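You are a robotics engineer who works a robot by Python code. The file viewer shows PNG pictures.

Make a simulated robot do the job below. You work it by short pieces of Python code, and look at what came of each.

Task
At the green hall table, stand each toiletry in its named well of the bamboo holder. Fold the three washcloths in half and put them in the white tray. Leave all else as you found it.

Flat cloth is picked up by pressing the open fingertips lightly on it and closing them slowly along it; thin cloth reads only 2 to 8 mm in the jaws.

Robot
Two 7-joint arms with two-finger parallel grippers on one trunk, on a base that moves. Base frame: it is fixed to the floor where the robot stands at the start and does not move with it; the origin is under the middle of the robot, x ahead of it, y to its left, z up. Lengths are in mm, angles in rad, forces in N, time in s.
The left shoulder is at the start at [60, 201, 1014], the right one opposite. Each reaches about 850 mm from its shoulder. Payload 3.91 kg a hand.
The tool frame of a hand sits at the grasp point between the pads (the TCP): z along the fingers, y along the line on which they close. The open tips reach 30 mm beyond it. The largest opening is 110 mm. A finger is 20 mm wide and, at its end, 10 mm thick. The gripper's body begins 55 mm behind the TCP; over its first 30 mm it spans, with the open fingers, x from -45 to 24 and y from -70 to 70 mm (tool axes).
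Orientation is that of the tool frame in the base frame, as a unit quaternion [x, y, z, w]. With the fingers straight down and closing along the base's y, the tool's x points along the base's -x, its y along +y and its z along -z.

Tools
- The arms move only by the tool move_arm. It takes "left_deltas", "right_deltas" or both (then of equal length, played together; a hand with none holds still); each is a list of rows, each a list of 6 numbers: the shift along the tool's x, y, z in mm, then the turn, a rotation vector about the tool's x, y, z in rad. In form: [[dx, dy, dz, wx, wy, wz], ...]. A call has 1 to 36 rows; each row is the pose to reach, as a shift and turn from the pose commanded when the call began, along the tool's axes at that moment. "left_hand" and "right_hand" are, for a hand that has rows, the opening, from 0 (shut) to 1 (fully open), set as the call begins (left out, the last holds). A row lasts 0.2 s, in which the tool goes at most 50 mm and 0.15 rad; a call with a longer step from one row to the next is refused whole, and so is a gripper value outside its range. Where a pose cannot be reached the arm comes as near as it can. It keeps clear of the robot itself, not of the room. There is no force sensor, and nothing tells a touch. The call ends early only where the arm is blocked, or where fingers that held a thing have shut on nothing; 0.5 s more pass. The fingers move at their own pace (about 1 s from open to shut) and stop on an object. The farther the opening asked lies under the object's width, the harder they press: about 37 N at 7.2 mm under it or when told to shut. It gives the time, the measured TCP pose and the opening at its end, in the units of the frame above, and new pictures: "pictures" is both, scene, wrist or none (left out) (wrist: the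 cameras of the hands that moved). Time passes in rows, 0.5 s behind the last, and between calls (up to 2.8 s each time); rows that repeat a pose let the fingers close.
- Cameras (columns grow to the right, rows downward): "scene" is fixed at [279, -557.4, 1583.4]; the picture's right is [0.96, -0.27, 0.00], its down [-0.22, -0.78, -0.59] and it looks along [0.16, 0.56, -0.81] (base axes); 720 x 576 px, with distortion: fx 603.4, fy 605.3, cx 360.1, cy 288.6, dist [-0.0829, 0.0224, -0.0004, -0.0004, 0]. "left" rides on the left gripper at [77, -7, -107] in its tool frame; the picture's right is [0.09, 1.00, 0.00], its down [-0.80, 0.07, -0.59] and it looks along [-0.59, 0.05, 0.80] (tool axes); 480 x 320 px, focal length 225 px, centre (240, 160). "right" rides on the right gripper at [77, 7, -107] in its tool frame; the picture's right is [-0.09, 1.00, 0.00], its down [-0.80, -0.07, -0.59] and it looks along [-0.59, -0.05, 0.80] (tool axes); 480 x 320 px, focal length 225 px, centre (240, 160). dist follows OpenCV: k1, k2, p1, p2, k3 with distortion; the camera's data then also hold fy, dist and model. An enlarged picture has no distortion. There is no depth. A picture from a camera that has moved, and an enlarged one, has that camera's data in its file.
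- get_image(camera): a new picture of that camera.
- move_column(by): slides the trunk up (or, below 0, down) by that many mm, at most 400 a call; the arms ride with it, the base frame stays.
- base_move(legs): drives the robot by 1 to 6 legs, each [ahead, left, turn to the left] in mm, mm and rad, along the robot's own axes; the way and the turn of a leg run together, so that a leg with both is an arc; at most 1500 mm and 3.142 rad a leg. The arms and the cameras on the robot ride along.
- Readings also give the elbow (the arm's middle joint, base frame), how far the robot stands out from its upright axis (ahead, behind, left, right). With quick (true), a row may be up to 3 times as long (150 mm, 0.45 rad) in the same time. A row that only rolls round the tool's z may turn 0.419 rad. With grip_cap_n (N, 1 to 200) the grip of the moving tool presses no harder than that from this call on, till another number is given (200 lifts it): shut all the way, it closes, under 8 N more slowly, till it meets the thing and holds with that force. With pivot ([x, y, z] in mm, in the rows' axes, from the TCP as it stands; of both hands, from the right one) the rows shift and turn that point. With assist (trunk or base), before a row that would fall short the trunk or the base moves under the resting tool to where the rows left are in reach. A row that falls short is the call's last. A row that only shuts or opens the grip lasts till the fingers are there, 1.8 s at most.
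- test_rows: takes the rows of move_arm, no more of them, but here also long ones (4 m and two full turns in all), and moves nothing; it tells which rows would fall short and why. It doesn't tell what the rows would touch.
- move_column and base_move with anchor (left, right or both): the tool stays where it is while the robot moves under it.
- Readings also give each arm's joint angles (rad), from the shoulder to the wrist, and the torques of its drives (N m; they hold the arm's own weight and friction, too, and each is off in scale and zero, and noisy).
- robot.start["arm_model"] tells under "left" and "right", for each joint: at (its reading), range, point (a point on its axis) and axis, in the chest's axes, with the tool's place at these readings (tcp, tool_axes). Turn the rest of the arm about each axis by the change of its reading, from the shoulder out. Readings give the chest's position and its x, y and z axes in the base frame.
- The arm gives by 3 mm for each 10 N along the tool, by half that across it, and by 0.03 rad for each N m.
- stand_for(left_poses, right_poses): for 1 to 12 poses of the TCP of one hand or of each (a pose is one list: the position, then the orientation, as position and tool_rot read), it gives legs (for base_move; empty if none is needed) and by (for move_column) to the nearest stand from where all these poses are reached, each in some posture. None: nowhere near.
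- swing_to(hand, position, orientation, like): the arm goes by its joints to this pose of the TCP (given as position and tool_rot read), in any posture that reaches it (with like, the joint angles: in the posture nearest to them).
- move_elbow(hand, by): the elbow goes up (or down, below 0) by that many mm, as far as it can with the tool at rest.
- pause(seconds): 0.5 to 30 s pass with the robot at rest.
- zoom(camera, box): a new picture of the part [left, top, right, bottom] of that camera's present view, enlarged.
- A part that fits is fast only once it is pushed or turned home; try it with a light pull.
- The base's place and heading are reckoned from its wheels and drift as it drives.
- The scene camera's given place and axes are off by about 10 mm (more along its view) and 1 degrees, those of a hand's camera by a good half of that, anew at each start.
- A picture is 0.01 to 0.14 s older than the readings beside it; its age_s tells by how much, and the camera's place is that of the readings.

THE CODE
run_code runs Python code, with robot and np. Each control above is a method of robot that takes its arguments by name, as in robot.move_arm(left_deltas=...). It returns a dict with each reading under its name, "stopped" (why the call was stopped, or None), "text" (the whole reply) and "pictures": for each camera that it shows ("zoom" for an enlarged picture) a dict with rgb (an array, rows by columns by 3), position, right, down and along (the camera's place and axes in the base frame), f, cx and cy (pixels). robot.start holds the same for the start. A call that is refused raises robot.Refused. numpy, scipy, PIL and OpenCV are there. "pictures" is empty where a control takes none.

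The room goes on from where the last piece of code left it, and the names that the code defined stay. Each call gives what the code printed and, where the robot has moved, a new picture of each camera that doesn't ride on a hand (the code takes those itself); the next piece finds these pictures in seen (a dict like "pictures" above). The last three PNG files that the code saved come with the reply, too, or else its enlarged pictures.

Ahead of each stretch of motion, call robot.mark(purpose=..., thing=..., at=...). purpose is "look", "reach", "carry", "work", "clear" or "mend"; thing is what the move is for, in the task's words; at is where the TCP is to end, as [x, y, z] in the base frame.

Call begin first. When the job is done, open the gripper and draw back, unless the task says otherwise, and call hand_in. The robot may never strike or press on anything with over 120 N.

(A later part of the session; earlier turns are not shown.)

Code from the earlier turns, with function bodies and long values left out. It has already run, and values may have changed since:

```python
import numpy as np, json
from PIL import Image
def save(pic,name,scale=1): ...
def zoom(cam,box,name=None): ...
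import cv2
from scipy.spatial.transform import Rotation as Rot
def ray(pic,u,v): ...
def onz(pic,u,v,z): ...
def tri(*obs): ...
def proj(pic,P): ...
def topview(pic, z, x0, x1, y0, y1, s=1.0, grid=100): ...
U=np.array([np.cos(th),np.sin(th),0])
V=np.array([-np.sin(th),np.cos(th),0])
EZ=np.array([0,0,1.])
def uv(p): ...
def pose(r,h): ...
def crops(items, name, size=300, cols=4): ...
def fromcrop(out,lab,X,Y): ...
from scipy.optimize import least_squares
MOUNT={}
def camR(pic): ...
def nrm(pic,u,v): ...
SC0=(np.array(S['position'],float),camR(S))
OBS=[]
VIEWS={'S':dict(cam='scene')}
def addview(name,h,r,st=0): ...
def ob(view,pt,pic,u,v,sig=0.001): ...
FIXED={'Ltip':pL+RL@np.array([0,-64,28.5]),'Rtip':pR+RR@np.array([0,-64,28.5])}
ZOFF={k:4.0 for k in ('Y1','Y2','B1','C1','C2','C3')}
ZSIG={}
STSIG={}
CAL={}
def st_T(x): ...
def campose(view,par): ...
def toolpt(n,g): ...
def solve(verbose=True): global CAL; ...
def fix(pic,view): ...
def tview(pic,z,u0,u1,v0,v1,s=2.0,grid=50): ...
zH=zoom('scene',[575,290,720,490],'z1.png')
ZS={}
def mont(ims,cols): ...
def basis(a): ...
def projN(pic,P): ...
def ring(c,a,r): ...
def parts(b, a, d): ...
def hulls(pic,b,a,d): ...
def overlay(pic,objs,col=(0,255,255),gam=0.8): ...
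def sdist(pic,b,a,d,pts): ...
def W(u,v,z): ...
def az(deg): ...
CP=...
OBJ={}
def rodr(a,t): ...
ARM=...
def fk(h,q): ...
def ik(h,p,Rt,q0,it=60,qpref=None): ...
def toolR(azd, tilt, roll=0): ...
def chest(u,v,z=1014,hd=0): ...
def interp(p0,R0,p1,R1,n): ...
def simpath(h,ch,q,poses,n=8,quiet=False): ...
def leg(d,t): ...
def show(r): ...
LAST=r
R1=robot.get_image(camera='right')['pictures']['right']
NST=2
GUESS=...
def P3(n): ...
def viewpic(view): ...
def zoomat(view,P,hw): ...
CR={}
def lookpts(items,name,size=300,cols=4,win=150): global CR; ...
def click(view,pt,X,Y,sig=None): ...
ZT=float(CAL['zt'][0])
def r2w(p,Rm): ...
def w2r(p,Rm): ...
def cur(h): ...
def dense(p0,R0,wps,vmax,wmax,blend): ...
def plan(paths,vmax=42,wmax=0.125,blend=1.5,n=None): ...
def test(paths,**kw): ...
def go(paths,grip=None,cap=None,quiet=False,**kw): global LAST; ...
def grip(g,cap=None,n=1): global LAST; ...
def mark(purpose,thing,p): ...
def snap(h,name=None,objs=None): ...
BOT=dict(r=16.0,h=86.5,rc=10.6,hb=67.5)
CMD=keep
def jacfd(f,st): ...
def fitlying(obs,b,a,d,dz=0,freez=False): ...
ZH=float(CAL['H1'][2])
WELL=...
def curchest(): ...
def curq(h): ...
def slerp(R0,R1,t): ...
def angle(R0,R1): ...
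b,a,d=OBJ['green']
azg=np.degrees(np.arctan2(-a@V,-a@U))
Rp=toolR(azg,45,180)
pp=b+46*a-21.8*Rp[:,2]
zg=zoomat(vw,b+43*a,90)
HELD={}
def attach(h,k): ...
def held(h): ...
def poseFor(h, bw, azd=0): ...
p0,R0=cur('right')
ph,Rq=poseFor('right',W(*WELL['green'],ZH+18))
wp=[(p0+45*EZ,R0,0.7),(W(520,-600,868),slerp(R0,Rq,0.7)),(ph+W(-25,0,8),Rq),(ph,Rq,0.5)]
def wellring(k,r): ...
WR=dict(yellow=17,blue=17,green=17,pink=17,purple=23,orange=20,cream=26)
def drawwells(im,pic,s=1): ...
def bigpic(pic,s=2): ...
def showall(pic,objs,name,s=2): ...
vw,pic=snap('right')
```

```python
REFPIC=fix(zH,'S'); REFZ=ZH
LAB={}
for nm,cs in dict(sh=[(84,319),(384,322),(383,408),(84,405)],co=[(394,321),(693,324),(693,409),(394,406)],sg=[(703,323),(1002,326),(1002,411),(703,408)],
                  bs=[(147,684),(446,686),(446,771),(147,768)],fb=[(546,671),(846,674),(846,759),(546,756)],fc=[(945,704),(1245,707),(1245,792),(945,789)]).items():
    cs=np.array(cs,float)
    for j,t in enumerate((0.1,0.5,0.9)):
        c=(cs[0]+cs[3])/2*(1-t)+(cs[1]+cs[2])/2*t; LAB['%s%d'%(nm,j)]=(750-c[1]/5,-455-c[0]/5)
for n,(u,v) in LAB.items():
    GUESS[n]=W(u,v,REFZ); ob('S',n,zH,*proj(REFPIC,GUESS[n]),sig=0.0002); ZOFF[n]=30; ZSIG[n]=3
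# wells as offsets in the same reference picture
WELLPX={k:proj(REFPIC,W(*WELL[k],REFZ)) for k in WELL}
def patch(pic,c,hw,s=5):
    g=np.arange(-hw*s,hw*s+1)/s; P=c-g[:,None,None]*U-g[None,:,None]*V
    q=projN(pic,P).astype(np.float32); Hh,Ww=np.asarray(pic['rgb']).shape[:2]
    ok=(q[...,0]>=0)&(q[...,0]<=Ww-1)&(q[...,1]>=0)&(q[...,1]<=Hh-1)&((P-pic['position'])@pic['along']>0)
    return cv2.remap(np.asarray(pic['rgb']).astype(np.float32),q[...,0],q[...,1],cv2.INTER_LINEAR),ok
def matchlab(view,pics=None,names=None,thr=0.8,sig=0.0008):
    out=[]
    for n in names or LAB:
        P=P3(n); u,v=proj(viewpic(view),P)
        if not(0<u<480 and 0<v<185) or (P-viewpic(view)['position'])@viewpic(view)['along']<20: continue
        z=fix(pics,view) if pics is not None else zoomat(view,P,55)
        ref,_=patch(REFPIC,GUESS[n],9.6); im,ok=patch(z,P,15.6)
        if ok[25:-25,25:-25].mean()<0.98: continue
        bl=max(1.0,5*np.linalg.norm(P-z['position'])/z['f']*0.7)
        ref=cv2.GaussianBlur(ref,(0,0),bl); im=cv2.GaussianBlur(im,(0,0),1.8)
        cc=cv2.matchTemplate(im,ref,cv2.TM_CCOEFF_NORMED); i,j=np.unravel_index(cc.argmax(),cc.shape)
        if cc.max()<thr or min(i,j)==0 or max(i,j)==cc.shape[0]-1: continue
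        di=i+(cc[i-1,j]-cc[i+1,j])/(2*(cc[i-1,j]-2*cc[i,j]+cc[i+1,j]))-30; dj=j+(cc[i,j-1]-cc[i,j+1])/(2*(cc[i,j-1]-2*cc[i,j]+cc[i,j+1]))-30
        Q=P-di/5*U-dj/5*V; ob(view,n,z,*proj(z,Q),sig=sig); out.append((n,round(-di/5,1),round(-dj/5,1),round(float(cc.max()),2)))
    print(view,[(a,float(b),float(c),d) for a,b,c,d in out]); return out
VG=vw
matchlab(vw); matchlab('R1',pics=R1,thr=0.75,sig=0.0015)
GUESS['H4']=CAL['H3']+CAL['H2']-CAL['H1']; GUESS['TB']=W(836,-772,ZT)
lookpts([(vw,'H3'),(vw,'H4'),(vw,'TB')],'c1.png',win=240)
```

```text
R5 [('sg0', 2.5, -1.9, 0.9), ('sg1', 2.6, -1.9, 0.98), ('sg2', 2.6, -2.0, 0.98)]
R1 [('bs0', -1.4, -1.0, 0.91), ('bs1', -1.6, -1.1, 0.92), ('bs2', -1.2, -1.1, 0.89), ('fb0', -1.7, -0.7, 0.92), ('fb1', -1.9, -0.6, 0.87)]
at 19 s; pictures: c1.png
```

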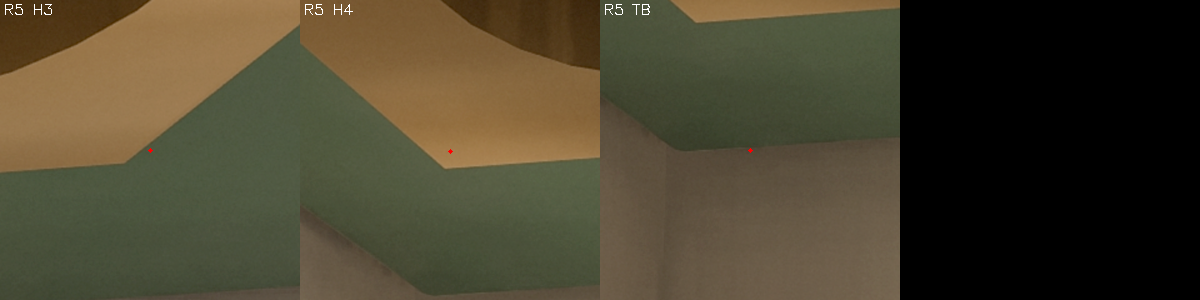

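```python
click(vw,'H3',125,163)
HP=set(LAB)|{'H1','H2','H3'}
def campose(view,par):
    vw=VIEWS[view]; c=vw['cam']; x=par[c]
    if c=='scene': return SC0[0]+x[:3],SC0[1]@Rot.from_rotvec(x[3:]).as_matrix()
    t=MOUNT[c][0]+x[:3]; Rc=MOUNT[c][1]@Rot.from_rotvec(x[3:]).as_matrix()
    p,Rm=vw['p'],vw['R']
    if 'd'+view in par: e=par['d'+view]; p=p+e[:3]; Rm=Rm@Rot.from_rotvec(e[3:]).as_matrix()
    o=p+Rm@t; Rw=Rm@Rc
    if vw['st']>0:
        A,b=st_T(par['st%d'%vw['st']]); o=A@o+b; Rw=A@Rw
    return o,Rw
def solve(verbose=True):
    global CAL,ZT,ZH
    names=sorted({o[1] for o in OBS if not o[1].startswith('T:') and o[1] not in FIXED}); views=sorted({o[0] for o in OBS}-{'S'})
    blocks=[('scene',np.zeros(6)),('left',np.zeros(6)),('right',np.zeros(6)),('g',None),('zt',None),('zh',np.array([782.6]))]
    blocks+=[('st%d'%k,np.zeros(3)) for k in range(1,NST)]+[('d'+v,np.zeros(6)) for v in views]+[(n,GUESS.get(n)) for n in names]
    blocks=[(k,CAL.get(k,v)) for k,v in blocks]
    x0=np.concatenate([v for k,v in blocks]); idx={};i=0
    for k,v in blocks: idx[k]=slice(i,i+len(v)); i+=len(v)
    def res(x,det=False):
        par={k:x[s] for k,s in idx.items()}; r=[]; cp={v:campose(v,par) for v in views+['S']}
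        mc={c:(MOUNT[c][1]@Rot.from_rotvec(par[c][3:]).as_matrix()).T for c in MOUNT}
        for vw,pt,xy,sg in OBS:
            if pt.startswith('T:'):
                c=VIEWS[vw]['cam']; q=mc[c]@(toolpt(pt,par['g'])-MOUNT[c][0]-par[c][:3])
            else:
                o,Rw=cp[vw]; q=Rw.T@((FIXED[pt] if pt in FIXED else par[pt])-o)
            r.append((q[:2]/q[2]-xy)/sg)
        if det: return r
        r.append(par['scene']/np.array([12,12,15,.017,.017,.017]))
        for c in('left','right'): r.append(par[c]/np.array([5,5,6,.009,.009,.009]))
        g=par['g']; r.append([(g[0]-24)/2,(g[4]-9.7)/0.7,(g[5]-55)/0.3,(g[6]-30)/0.7])
        for k in range(1,NST): r.append(par['st%d'%k]/np.array(STSIG.get(k,[20,20,.03])))
        for v in views: r.append(par['d'+v]/np.array([.5,.5,.5,.002,.002,.002]))
        r.append([(par['zh'][0]-par['zt'][0]-30)/1.5])
        for n in names:
            if n in HP: r.append([(par[n][2]-par['zh'][0])/0.1])
            elif n in ZOFF: r.append([(par[n][2]-par['zt'][0]-ZOFF[n])/ZSIG.get(n,1.0)])
        return np.concatenate(r)
    s=least_squares(res,x0,x_scale='jac',loss='soft_l1',f_scale=2.0,max_nfev=25)
    CAL={k:s.x[sl] for k,sl in idx.items()}; ZT=float(CAL['zt'][0]); ZH=float(CAL['zh'][0])
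    sd=np.sqrt(np.diag(np.linalg.pinv(s.jac.T@s.jac,rcond=1e-15)))
    for k in WELLPX:
        WELL[k]=tuple(uv(onz(fix(zH,'S'),*WELLPX[k],ZH))[:2])
    if verbose:
        for k in('scene','left','right'): print(k,CAL[k][:3],np.degrees(CAL[k][3:]).round(2).tolist(),'sd',sd[idx[k]][:3],np.degrees(sd[idx[k]][3:]).round(2).tolist())
        print('g',CAL['g'],'zt',CAL['zt'],sd[idx['zt']],'zh',CAL['zh'],'cost',round(s.cost,1))
        for k in range(1,NST): print('st',k,CAL['st%d'%k][:2],np.degrees(CAL['st%d'%k][2]).round(2))
        print({v:(CAL['d'+v][:3].round(1).tolist(),(CAL['d'+v][3:]*1000).round(1).tolist()) for v in views[-6:]})
        print('outliers',[(o[0],o[1],r.round(1).tolist()) for o,r in zip(OBS,res(s.x,True)) if np.abs(r).max()>2])
        print({k:np.round(v,1).tolist() for k,v in WELL.items()})
solve()
zb=zoomat(vw,held('right')[0]+25*EZ,110); showall(zb,[held('right')],'z1.png',2.5)
showall(fix(pic,vw),[held('right')],'r.png',2.5);
```

```text
scene [-7.3 -7.6 16.9] [-0.25, -0.84, 0.75] sd [2.7 2.2 3.2] [0.2, 0.15, 0.14]
left [-8.7  2.1  3.4] [-0.24, 0.42, 0.1] sd [0.6 0.2 1.1] [0.24, 0.1, 0.05]
right [-1.7  4.5 -3.2] [-0.25, 0.42, -0.55] sd [0.6 0.3 1.1] [0.21, 0.1, 0.05]
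g [ 23.7 -63.7  45.8  25.1   9.6  55.4  29.4] zt [753.4] [1.1] zh [783.3] cost 19.0
st 1 [-0.3  1.9] 0.18
{'L0': ([0.1, 0.1, 0.0], [-0.4, -0.3, -0.5]), 'L1': ([0.1, -0.0, -0.0], [0.3, -0.2, 0.1]), 'R0': ([-0.2, 0.1, -0.1], [-0.3, 0.7, -0.5]), 'R1': ([0.3, 0.1, 0.1], [1.8, -0.8, -2.4]), 'R5': ([-0.4, -0.1, 0.0], [0.1, 0.4, 0.2])}
outliers [('S', 'H1b', [-0.7, -2.5])]
{'yellow': [705.9, -502.8], 'blue': [705.4, -564.9], 'green': [705.1, -627.0], 'pink': [704.6, -689.2], 'purple': [638.6, -515.3], 'orange': [638.0, -595.4], 'cream': [637.5, -675.6]}
at 19 s; pictures: z1.png, r.png
```

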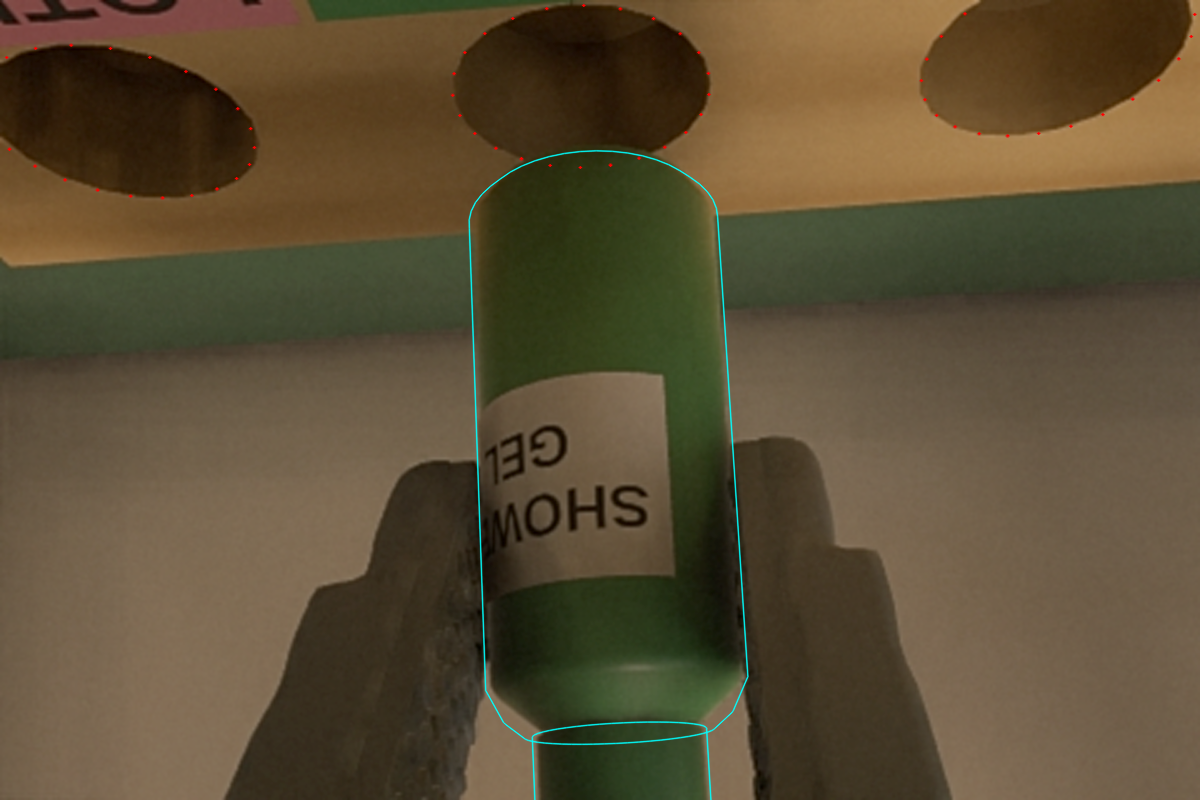

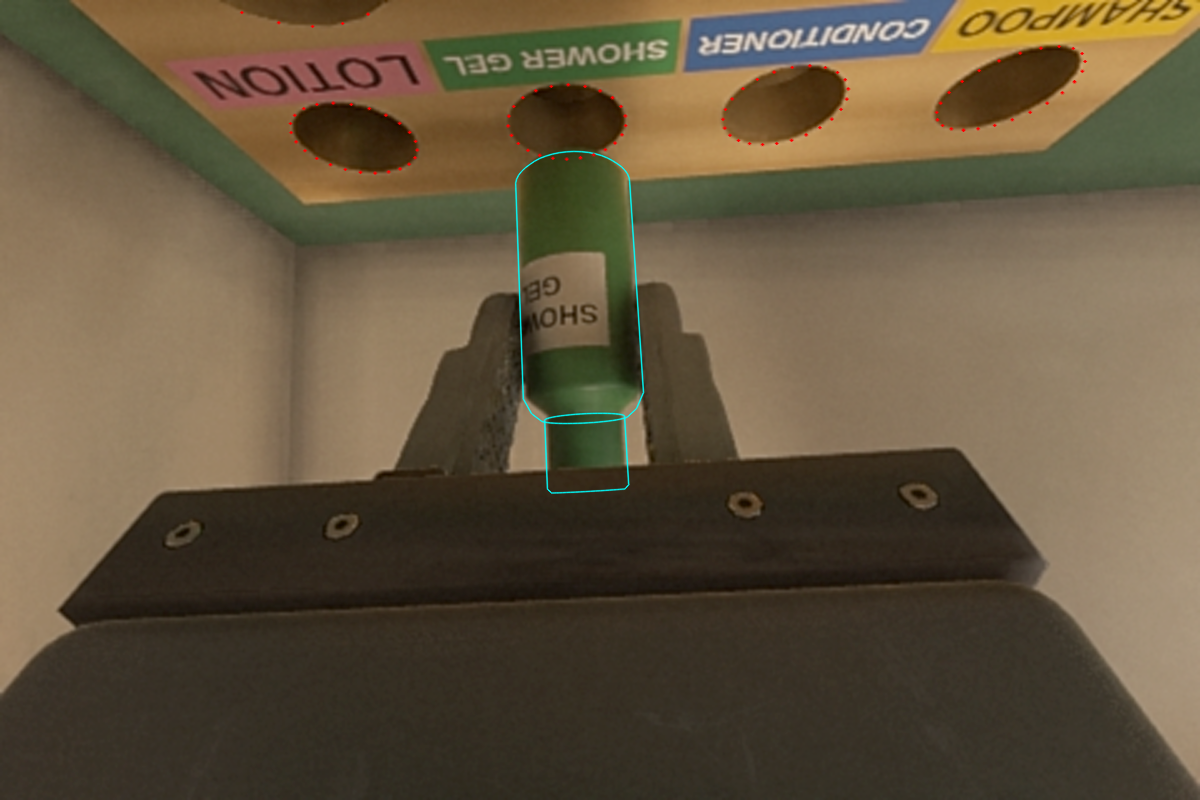

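```python
BOT['r']=15.7
def cmdw(h): return r2w(*CMD[h])
def shift(h,dp,dR=None):
    p,Rm=cmdw(h); return p+dp,(Rm if dR is None else dR@Rm)
def upright(a):
    ax=np.cross(a,EZ); return Rot.from_rotvec(ax).as_matrix()
def aim(h,k,z,off=np.zeros(3)):
    # commanded pose that brings the measured bottom of the held thing over well k at height z, axis upright
    p,Rm=cur(h); bt,at,d=HELD[h]; dR=upright(Rm@at); tgt=W(*WELL[k],z)+off; pn=tgt-dR@Rm@bt
    return shift(h,pn-p,dR)
b,a,d=held('right'); print('bottom',uv(b),'axis',np.round(uv(a),3).tolist())
off=W(0.9,0,0)
go({'right':[aim('right','green',ZH+7,off),aim('right','green',ZH-4,off)+(0.6,)]},vmax=8,blend=1)
b,a,d=held('right'); print('bottom',uv(b),'axis',np.round(uv(a),3).tolist(),'well',WELL['green'])
vw,pic=snap('right'); showall(zoomat(vw,b+25*EZ,110),[held('right')],'z1.png',2.5);
```

```text
bottom [ 703.7 -626.1  801.4] axis [-0.001, 0.002, 1.0]
right 5 rows; at [ 689.2 -626.9  838.3] err [-1.1 -0.8 -0.4] ang 0.004 grip 30.4 q [0.6, 0.81, 0.08, 1.33, 0.59, 0.2, -1.24] elb [ 308.5 -571.2 1185. ] chestz 1013.5
bottom [ 704.7 -626.9  778.3] axis [0.003, 0.0, 1.0] well (np.float64(705.0890541014843), np.float64(-627.0038580648567))
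at 21 s; pictures: scene, z1.png
```

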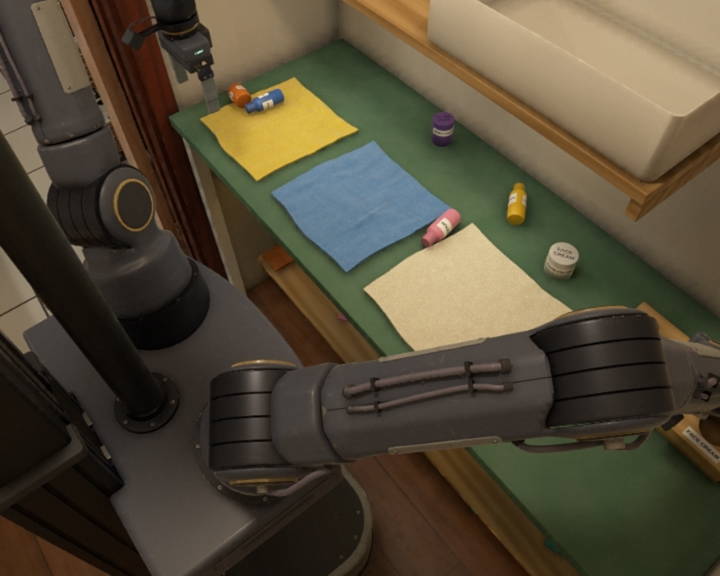

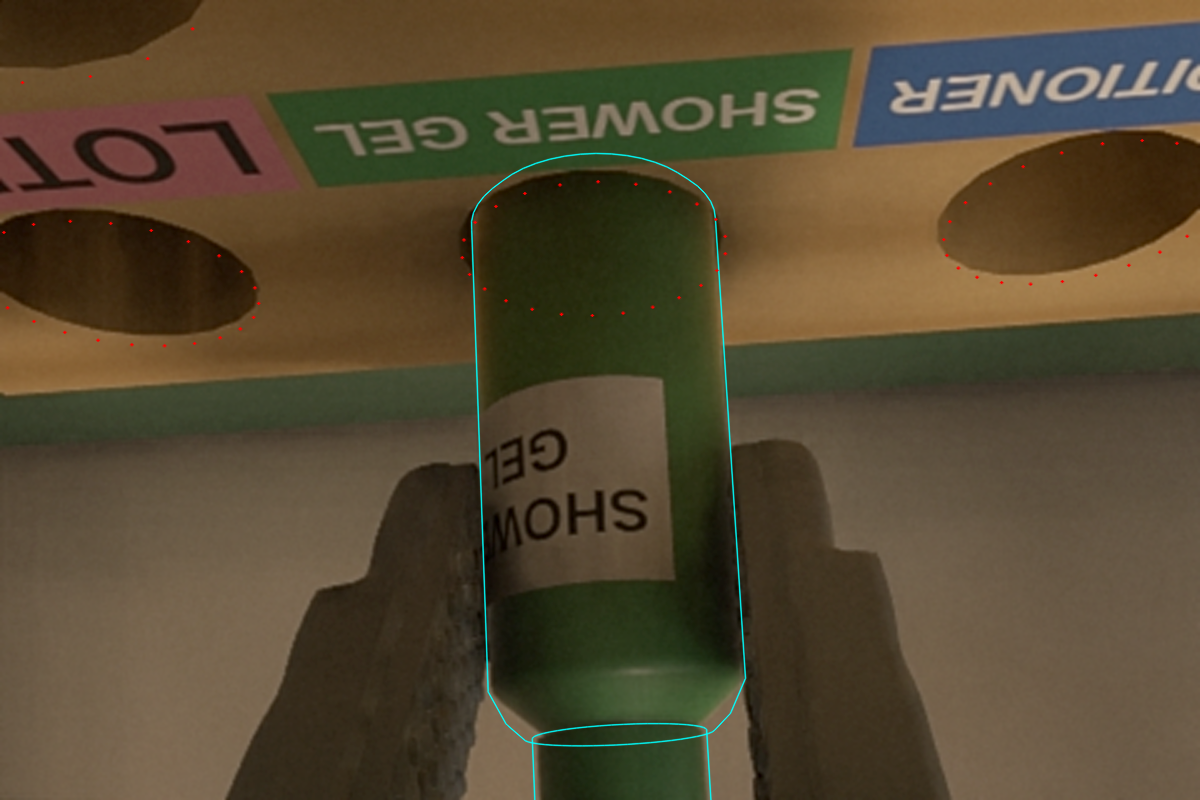

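```python
matchlab(vw)
GUESS['H4']=W(734.5,-723,ZH)
z,x0,y0,i,size,cols,win=CR[(VG,'H4')]; ob(VG,'H4',z,x0+(445-300+.5)*win/size-.5,y0+(168+.5)*win/size-.5,0.0012)
z,x0,y0,i,size,cols,win=CR[(VG,'TB')]; GUESS['TB']=onz(fix(z,VG),x0+(675-600+.5)*win/size-.5,y0+(151+.5)*win/size-.5,ZT)
z,x0,y0,i,size,cols,win=CR[(VG,'H4')]; GUESS['H4']=onz(fix(z,VG),x0+(445-300+.5)*win/size-.5,y0+(168+.5)*win/size-.5,ZH)
HP.add('H4'); print(uv(GUESS['TB']),uv(GUESS['H4']))
lookpts([(vw,'H3'),(vw,'H4'),(vw,'TB')],'c1.png',win=240)
print(LAST['right_joint torques'])
```

```text
R6 [('sh1', -1.8, -3.1, 0.97), ('sh2', -1.8, -2.6, 0.98), ('co0', -1.8, -2.2, 0.98), ('co1', -1.9, -1.8, 0.96), ('co2', -1.9, -1.2, 0.97), ('sg0', -2.0, -0.7, 0.89), ('sg1', -2.0, -0.3, 0.96), ('sg2', -2.1, 0.1, 0.97)]
[ 835.  -784.9  753.4] [ 737.8 -723.7  783.3]
[-8.09, -19.17, 4.38, -5.38, 0.16, -0.41, -0.1]
at 21 s; pictures: c1.png
```

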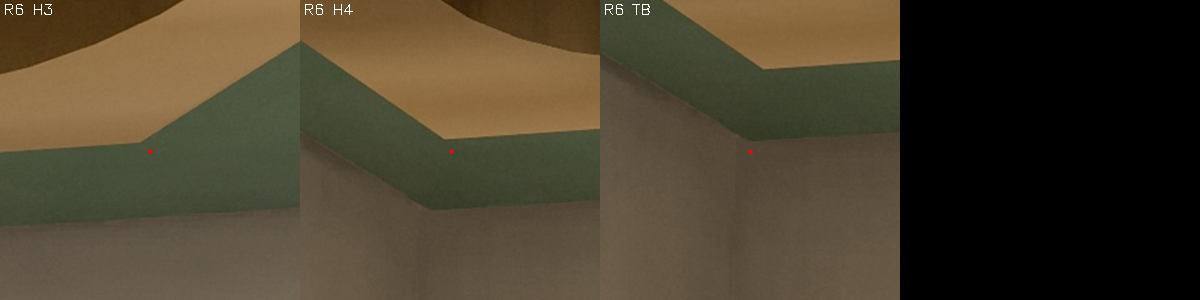

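```python
click(vw,'H3',141,142); click(vw,'H4',445,139); click(vw,'TB',750,141,0.003)
z,x0,y0,i,size,cols,win=CR[(vw,'TB')]
o_,Rw_=campose(VG,CAL); q=Rw_.T@(GUESS['TB']-o_); OBS.append((VG,'TB',q[:2]/q[2],0.003)); ZOFF['TB']=0; ZSIG['TB']=0.5
import inspect
DSIG=np.array([.7,.7,.7,.004,.004,.004])
def solve(verbose=True):
    global CAL,ZT,ZH
    names=sorted({o[1] for o in OBS if not o[1].startswith('T:') and o[1] not in FIXED}); views=sorted({o[0] for o in OBS}-{'S'})
    blocks=[('scene',None),('left',None),('right',None),('g',None),('zt',None),('zh',None)]
    blocks+=[('st%d'%k,np.zeros(3)) for k in range(1,NST)]+[('d'+v,np.zeros(6)) for v in views]+[(n,GUESS.get(n)) for n in names]
    blocks=[(k,CAL.get(k,v)) for k,v in blocks]
    x0=np.concatenate([v for k,v in blocks]); idx={};i=0
    for k,v in blocks: idx[k]=slice(i,i+len(v)); i+=len(v)
    def res(x,det=False):
        par={k:x[s] for k,s in idx.items()}; r=[]; cp={v:campose(v,par) for v in views+['S']}
        mc={c:(MOUNT[c][1]@Rot.from_rotvec(par[c][3:]).as_matrix()).T for c in MOUNT}
        for vw,pt,xy,sg in OBS:
            if pt.startswith('T:'):
                c=VIEWS[vw]['cam']; q=mc[c]@(toolpt(pt,par['g'])-MOUNT[c][0]-par[c][:3])
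            else:
                o,Rw=cp[vw]; q=Rw.T@((FIXED[pt] if pt in FIXED else par[pt])-o)
            r.append((q[:2]/q[2]-xy)/sg)
        if det: return r
        r.append(par['scene']/np.array([12,12,15,.017,.017,.017]))
        for c in('left','right'): r.append(par[c]/np.array([5,5,6,.009,.009,.009]))
        g=par['g']; r.append([(g[0]-24)/2,(g[4]-9.7)/0.7,(g[5]-55)/0.3,(g[6]-30)/0.7])
        for k in range(1,NST): r.append(par['st%d'%k]/np.array(STSIG.get(k,[20,20,.03])))
        for v in views: r.append(par['d'+v]/DSIG)
        r.append([(par['zh'][0]-par['zt'][0]-30)/1.5])
        for n in names:
            if n in HP: r.append([(par[n][2]-par['zh'][0])/0.1])
            elif n in ZOFF: r.append([(par[n][2]-par['zt'][0]-ZOFF[n])/ZSIG.get(n,1.0)])
        return np.concatenate(r)
    s=least_squares(res,x0,x_scale='jac',loss='soft_l1',f_scale=2.0,max_nfev=15)
    CAL={k:s.x[sl] for k,sl in idx.items()}; ZT=float(CAL['zt'][0]); ZH=float(CAL['zh'][0])
    sd=np.sqrt(np.diag(np.linalg.pinv(s.jac.T@s.jac,rcond=1e-15)))
    for k in WELLPX: WELL[k]=tuple(float(x) for x in uv(onz(fix(zH,'S'),*WELLPX[k],ZH))[:2])
    if verbose:
        for k in('scene','left','right'): print(k,CAL[k][:3],np.degrees(CAL[k][3:]).round(2).tolist(),'sd',sd[idx[k]][:3],np.degrees(sd[idx[k]][3:]).round(2).tolist())
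        print('g',CAL['g'],'zt',CAL['zt'],sd[idx['zt']],'zh',CAL['zh'],'cost',round(s.cost,1))
        for k in range(1,NST): print('st',k,CAL['st%d'%k][:2],np.degrees(CAL['st%d'%k][2]).round(2))
        print({v:(CAL['d'+v][:3].round(1).tolist(),(CAL['d'+v][3:]*1000).round(1).tolist()) for v in views[-6:]})
        print('outliers',[(o[0],o[1],r.round(1).tolist()) for o,r in zip(OBS,res(s.x,True)) if np.abs(r).max()>2])
        print({k:np.round(v,1).tolist() for k,v in WELL.items()})
def toolview(view):
    v=VIEWS[view]; e=CAL.get('d'+view,np.zeros(6)); A,b=st_T(CAL['st%d'%v['st']]) if v['st'] else (np.eye(3),np.zeros(3))
    return A@(v['p']+e[:3])+b,A@v['R']@Rot.from_rotvec(e[3:]).as_matrix()
def heldv(view):
    p,Rm=toolview(view); bt,at,d=HELD[VIEWS[view]['cam']]; return p+Rm@bt,Rm@at,d
solve()
for v in (VG,vw): b,a,d=heldv(v); print(v,'bottom',uv(b),'axis',np.round(uv(a),3).tolist(),'well',np.round(WELL['green'],1),ZH)
showall(zoomat(vw,b+10*EZ,70),[heldv(vw)],'z1.png',2.5);
```

```text
scene [-7.  -6.8 17.6] [-0.33, -0.86, 0.79] sd [2.9 2.3 3.7] [0.22, 0.16, 0.16]
left [-9.3  2.1  3.6] [-0.06, 0.43, 0.11] sd [0.6 0.2 1. ] [0.23, 0.1, 0.05]
right [-2.4  4.4 -2.9] [-0.09, 0.4, -0.55] sd [0.6 0.4 1.1] [0.21, 0.11, 0.05]
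g [ 23.4 -63.5  45.6  25.    9.5  55.3  29.5] zt [752.3] [1.1] zh [782.1] cost 19.3
st 1 [-0.9  2.9] 0.12
{'L0': ([0.0, 0.3, 0.0], [-1.9, -0.7, -1.1]), 'L1': ([0.1, -0.0, -0.1], [0.9, -0.6, -0.2]), 'R0': ([-0.2, 0.1, -0.1], [-0.8, 1.6, -0.6]), 'R1': ([0.5, 0.2, -0.0], [3.5, -2.9, -4.3]), 'R5': ([-0.3, -0.4, -0.5], [0.6, 1.9, -0.2]), 'R6': ([-0.3, 0.2, 0.8], [0.2, 1.0, -1.8])}
outliers [('S', 'H1b', [-0.7, -2.5])]
{'yellow': [706.1, -502.8], 'blue': [705.7, -565.0], 'green': [705.3, -627.1], 'pink': [704.9, -689.4], 'purple': [638.8, -515.3], 'orange': [638.3, -595.5], 'cream': [637.7, -675.8]}
R5 bottom [ 702.2 -626.1  800.9] axis [0.0, 0.003, 1.0] well [ 705.3 -627.1] 782.0767939198531
R6 bottom [ 703.5 -626.4  779. ] axis [0.004, 0.002, 1.0] well [ 705.3 -627.1] 782.0767939198531
at 21 s; pictures: z1.png
```

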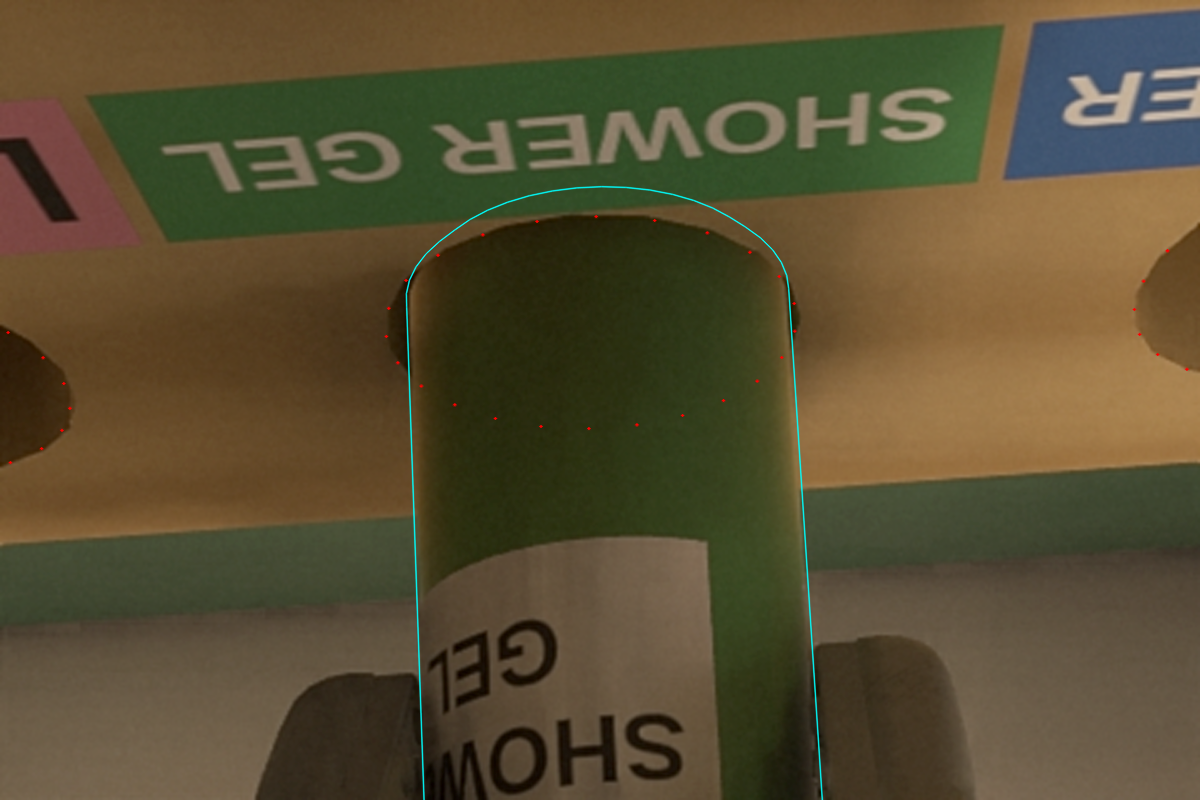

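```python
go({'right':[shift('right',W(1.0,-0.5,-16))]},vmax=8,blend=1)
mark('clear','shower gel',cur('right')[0]+W(-45,0,45))
grip({'right':47})
vw,pic=snap('right'); showall(pic,[held('right')],'r.png'); print(uv(held('right')[0]))
```

```text
right 3 rows; at [ 689.1 -627.5  824.9] err [-1.3 -1.1  2.2] ang 0.005 grip 30.4 q [0.62, 0.85, 0.12, 1.31, 0.59, 0.18, -1.26] elb [ 310.3 -577.3 1174. ] chestz 1013.6
right grip 47.4 at [ 690.7 -626.6  822.8] stopped None
[ 706.2 -626.7  762.8]
at 23 s; pictures: scene, r.png
```

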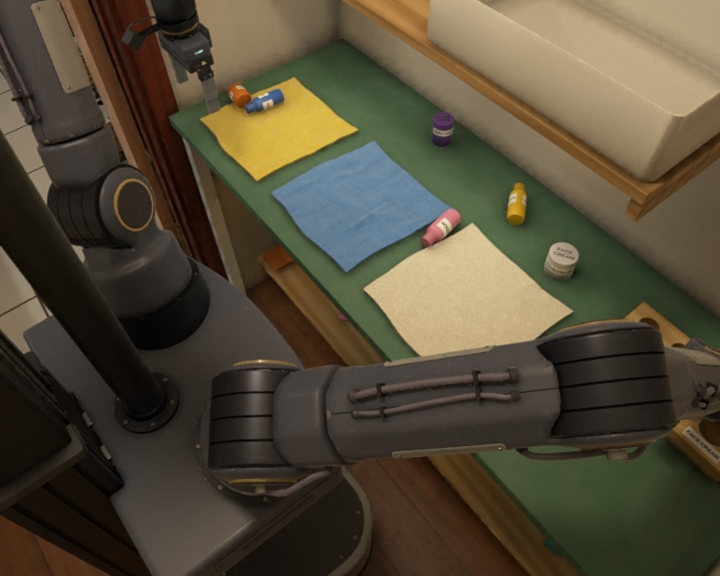

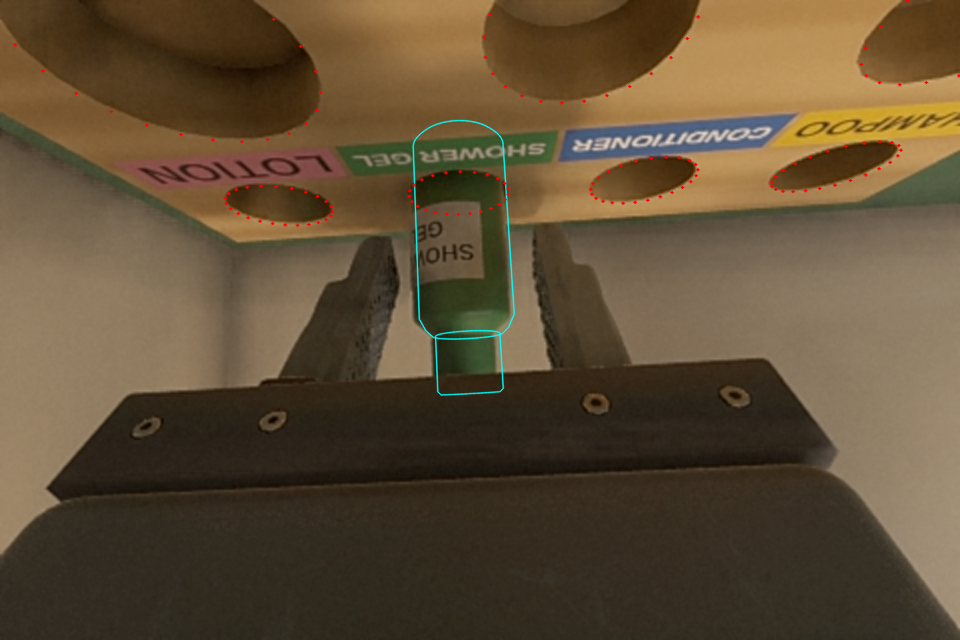

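```python
def refit(k,dz=0,freez=False):
    pts,off=CP[k]; pic=fix(ZS['blue' if k=='orange' else k],'S'); b,a,d=OBJ[k]
    return [(pic,pts-np.array(off))]
OBJ['green']=(W(*WELL['green'],ZH-18),EZ,BOT); del HELD['right']
OBJ['pink']=fitlying(refit('pink'),*OBJ['pink'][:2],BOT)
b,a,d=OBJ['pink']; azp=np.degrees(np.arctan2(-a@V,-a@U))
def lyingGrasp(b,a,tilt,sc,clear,roll):
    # tilt>0: from the cap side. lowest finger corner 'clear' mm over the table
    azd=np.degrees(np.arctan2(-a@V,-a@U)); Rm=toolR(azd,tilt,roll); t=np.radians(abs(tilt))
    z=ZT+clear+30*np.cos(t)+10*np.sin(t); c=b+sc*a; dd=(z-c[2])/np.cos(t)
    return c-dd*Rm[:,2],Rm
pp,Rp=lyingGrasp(b,a,45,44,6.5,180); print(uv(pp))
p0,R0=cmdw('right'); WPS={}
for sg in (1,-1):
    WPS[sg]=[(p0-55*R0[:,2],R0,0.5),(W(520,-430,875),toolR(azp/2,45,sg*90)),(pp-60*Rp[:,2]+10*EZ,Rp)]
    simpath('right',curchest(),curq('right'),WPS[sg]+[(pp,Rp)],n=12)
    test({'right':WPS[sg]+[(pp,Rp)]},wmax=0.14)
```

```text
fit [634.37, -123.05, -170.28, 0.05, -0.0] rms 2.7
[ 572.1 -133.7  787. ]
Traceback (most recent call last):
  File "code31", line 17, in <module>
    simpath('right',curchest(),curq('right'),WPS[sg]+[(pp,Rp)],n=12)
    ~~~~~~~^^^^^^^^^^^^^^^^^^^^^^^^^^^^^^^^^^^^^^^^^^^^^^^^^^^^^^^^^
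  File "code14", line 38, in simpath
    for p1,R1 in poses:
        ^^^^^
ValueError: too many values to unpack (expected 2)
at 23 s; pictures: none, as the robot has not moved
```

```python
def sim(h,wps,n=12,q=None,quiet=False): return simpath(h,curchest(),curq(h) if q is None else q,[w[:2] for w in wps],n=n,quiet=quiet)
for sg in (1,-1):
    WPS[sg]=[(p0-55*R0[:,2],R0,0.5),(W(520,-430,875),toolR(azp/2,45,sg*90)),(pp-60*Rp[:,2]+10*EZ,Rp)]
    sim('right',WPS[sg]+[(pp,Rp)])
    test({'right':WPS[sg]+[(pp,Rp)]},wmax=0.14)
```

```text
right tcp [ 651.4 -626.4  861.4] err 0 q [0.86, 0.73, 0.44, 1.48, -0.36, 0.16, -0.45] margin 1.18 elb [ 255.9 -605.5 1191.2] wr [ 505.8 -626.7 1005.7]
right tcp [ 520. -430.  875.] err 0 q [0.49, 0.42, 0.25, 2.25, 0.21, -0.34, 0.81] margin 0.41 elb [ 227.6 -526.5 1281.4] wr [ 375.7 -442.3 1020. ]
right tcp [ 530.3 -140.9  839.5] err 0 q [-0.23, 0.94, 0.37, 2.03, 0.95, -0.86, 2.16] margin 0.63 elb [ 371.5 -367.6 1221.5] wr [ 387.6 -165.3  984.6]
right tcp [ 572.1 -133.7  787. ] err 0 q [-0.18, 1.12, 0.33, 1.85, 0.84, -0.83, 2.16] margin 0.80 elb [ 403.8 -356.2 1171.8] wr [ 429.5 -158.2  932.1]
28 rows: every row is in reach
right tcp [ 651.4 -626.4  861.4] err 0 q [0.86, 0.73, 0.44, 1.48, -0.36, 0.16, -0.45] margin 1.18 elb [ 255.9 -605.5 1191.2] wr [ 505.8 -626.7 1005.7]
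right tcp [ 520. -430.  875.] err 0 q [-0.24, 0.48, -0.61, 2.24, -0.57, -0.41, -1.36] margin 0.41 elb [ 256.9 -427.  1308.2] wr [ 375.8 -442.4 1020.1]
right tcp [ 530.3 -140.9  839.5] err 0 q [-1.34, 1.31, -1.01, 2.03, -0.61, -0.36, -1.73] margin 0.63 elb [ 177.9  -90.4 1203.2] wr [ 387.5 -165.1  984.6]
right tcp [ 572.1 -133.7  787. ] err 0 q [-1.23, 1.51, -1.01, 1.85, -0.59, -0.41, -1.65] margin 0.55 elb [ 216.   -67.9 1141.1] wr [ 429.4 -157.9  932.1]
30 rows: every row is in reach
at 23 s; pictures: scene
```

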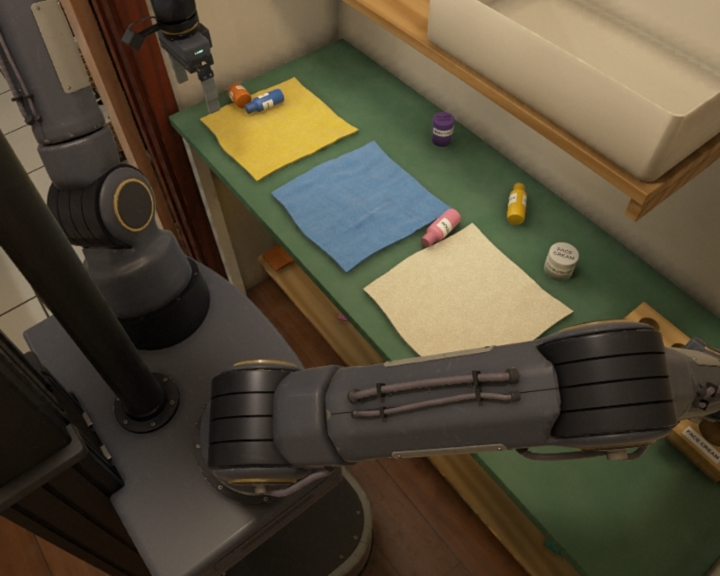

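```python
mark('reach','lotion',pp)
go({'right':WPS[1]},grip={'right':60},wmax=0.14)
vw,pic=snap('right'); showall(pic,[OBJ['pink'],OBJ['yellow']],'r.png')
zz=showall(zoomat(vw,b+43*a,90),[OBJ['pink']],'z1.png')
zs=showall(zoomat('S',W(690,-600,800),70),[OBJ['green']],'z2.png',1)
```

```text
right 26 rows; at [ 530.  -141.9  839.8] err [-0.3 -1.   0.3] ang 0.003 grip 60.4 q [0.39, 1.57, 1.24, 2.04, 0.66, -1.56, 1.48] elb [ 417.1 -481.3  969. ] chestz 1014.2
at 29 s; pictures: scene, r.png, z1.png, z2.png
```

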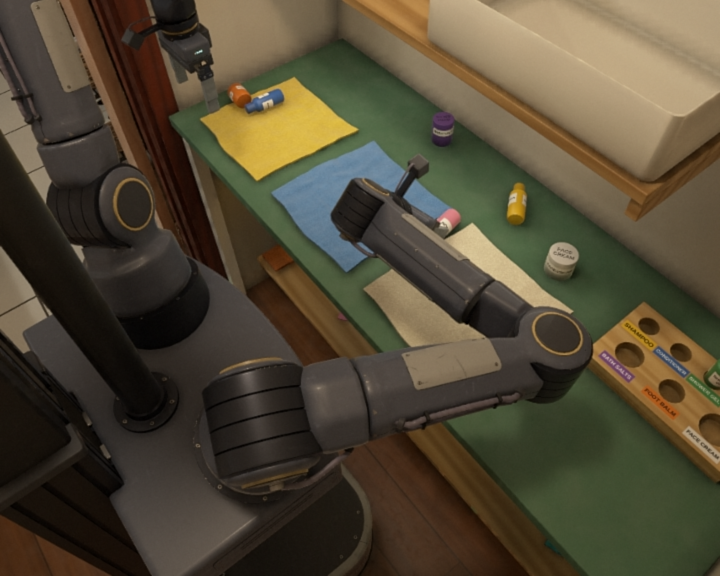

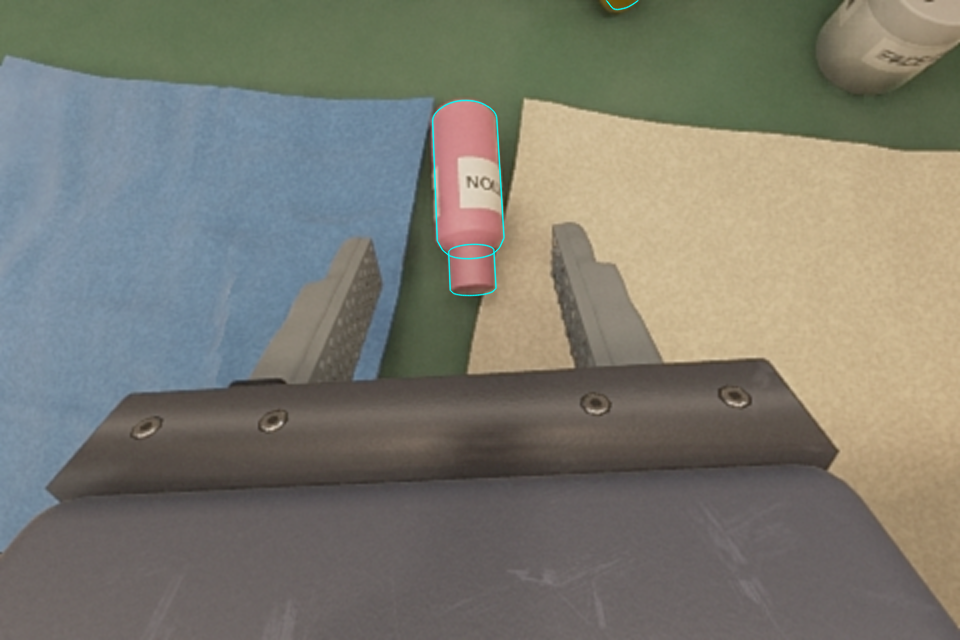

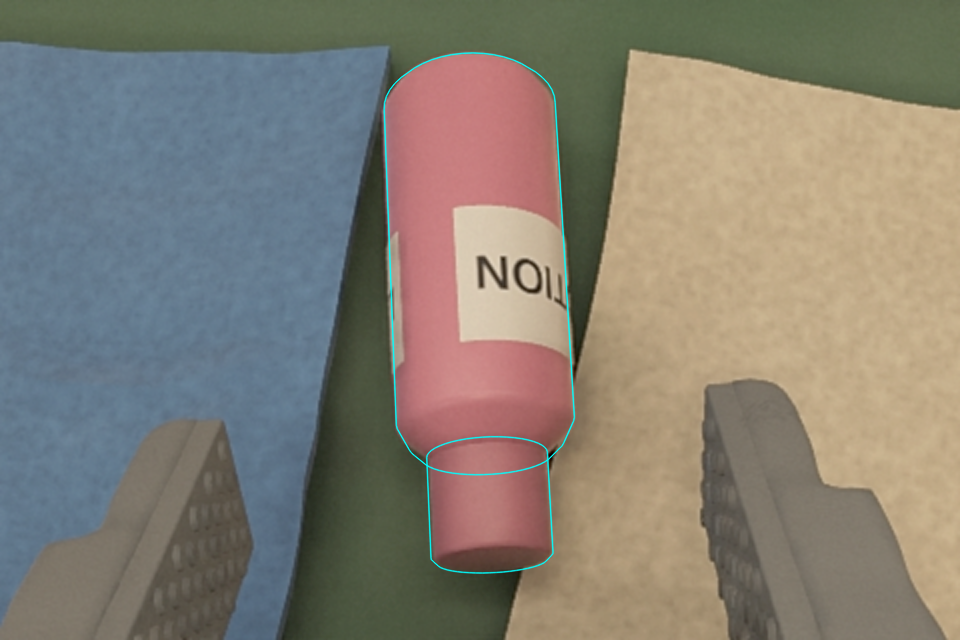

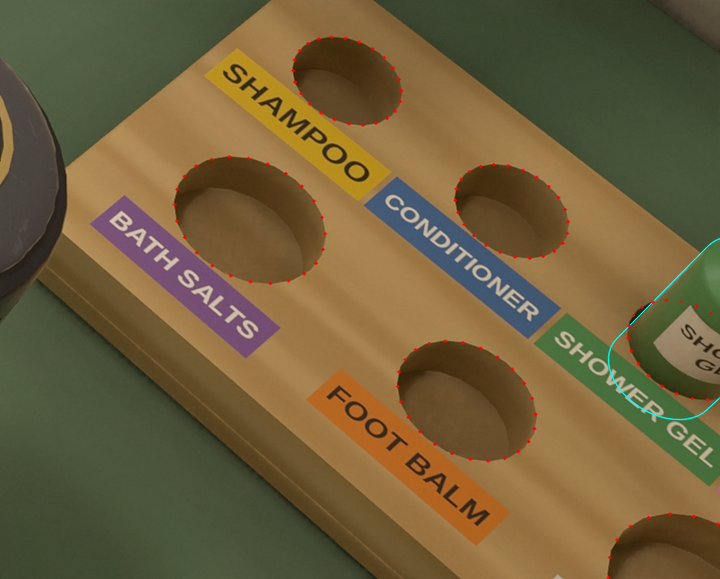

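```python
def ik2(h,p,Rt,q0,wv=np.ones(7),k0=0.0,lam=1e-3):
    m=ARM[h]; q=np.array(q0,float); lo,hi=m['rng'][:,0]+.02,m['rng'][:,1]-.02
    for k in range(30):
        pp_,Rr,P,X=fk(h,q); e=np.r_[(p-pp_)/500,Rot.from_matrix(Rt@Rr.T).as_rotvec()]
        if np.linalg.norm(e)<5e-4 and k>0: break
        J=np.vstack([np.cross(X,pp_-P).T/500,X.T]); w=wv.copy()
        for _ in range(2):
            Jw=J*w; Ji=Jw.T@np.linalg.inv(Jw@Jw.T+lam*np.eye(6)); dq=w*(Ji@e)
            hit=((q+dq<lo)&(dq<0))|((q+dq>hi)&(dq>0))
            if not hit.any(): break
            w[hit]=0.01
        if k==0 and k0: dq+=(np.eye(7)-np.linalg.pinv(J)@J)@(k0*(m['at']-q))
        dq*=min(1,0.3/max(np.abs(dq).max(),1e-9)); q=np.clip(q+dq,lo,hi)
    pp_,Rr,P,X=fk(h,q); return q,np.linalg.norm(p-pp_)+300*np.linalg.norm(Rot.from_matrix(Rt@Rr.T).as_rotvec()),P
def sim(h,wps,q=None,n=14,quiet=False,k0=0.0,ch=None):
    c,Rc=ch or curchest(); q=curq(h) if q is None else np.array(q); p0,R0,_,_=fk(h,q); p0=c+Rc@p0; R0=Rc@R0; out=[]
    for w in wps:
        worst=0; E=[]
        for p,Rm in interp(p0,R0,w[0],w[1],n):
            q,e,P=ik2(h,Rc.T@(p-c),Rc.T@Rm,q,k0=k0); worst=max(worst,e); E.append(uv(c+Rc@P[3]))
        mg=np.minimum(q-ARM[h]['rng'][:,0],ARM[h]['rng'][:,1]-q); E=np.array(E)
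        if not quiet: print(h,'tcp',uv(w[0]),'err %.0f'%worst,'q',q.round(2).tolist(),'mg %.2f'%mg.min(),'elb',E[-1],'(v %.0f..%.0f z>%.0f)'%(E[:,1].min(),E[:,1].max(),E[:,2].min()),'wr',uv(c+Rc@P[5]))
        p0,R0=w[0],w[1]; out.append((q.copy(),worst,mg.min(),c+P@Rc.T))
    return out
for k0 in (0,0.01,0.03): print(k0,sim('right',WPS[1],q=[0.62,0.85,0.12,1.31,0.59,0.18,-1.26],k0=k0,quiet=True)[-1][0].round(2).tolist())
go({'right':[(pp,Rp)]},vmax=18,grip={'right':56})
grip({'right':0},cap=14)
vw,pic=snap('right'); attach('right','pink'); showall(zoomat(vw,b+35*a,110),[held('right')],'z1.png');
```

```text
0 [0.39, 1.59, 1.24, 2.03, 0.66, -1.57, 1.48]
0.01 [0.3, 1.39, 1.08, 2.03, 0.77, -1.41, 1.65]
0.03 [0.13, 1.15, 0.82, 2.03, 0.88, -1.18, 1.88]
right 6 rows; at [ 572.  -134.8  787.3] err [-0.2 -1.1  0.3] ang 0.006 grip 57.4 q [0.4, 1.64, 1.14, 1.86, 0.56, -1.4, 1.45] elb [ 414.8 -476.2  946. ] chestz 1014.2
right grip 30.4 at [ 571.9 -134.1  787. ] stopped None
in hand [31.4  0.  58.3] [-0.709, 0.0, -0.706]
at 33 s; pictures: scene, z1.png
```

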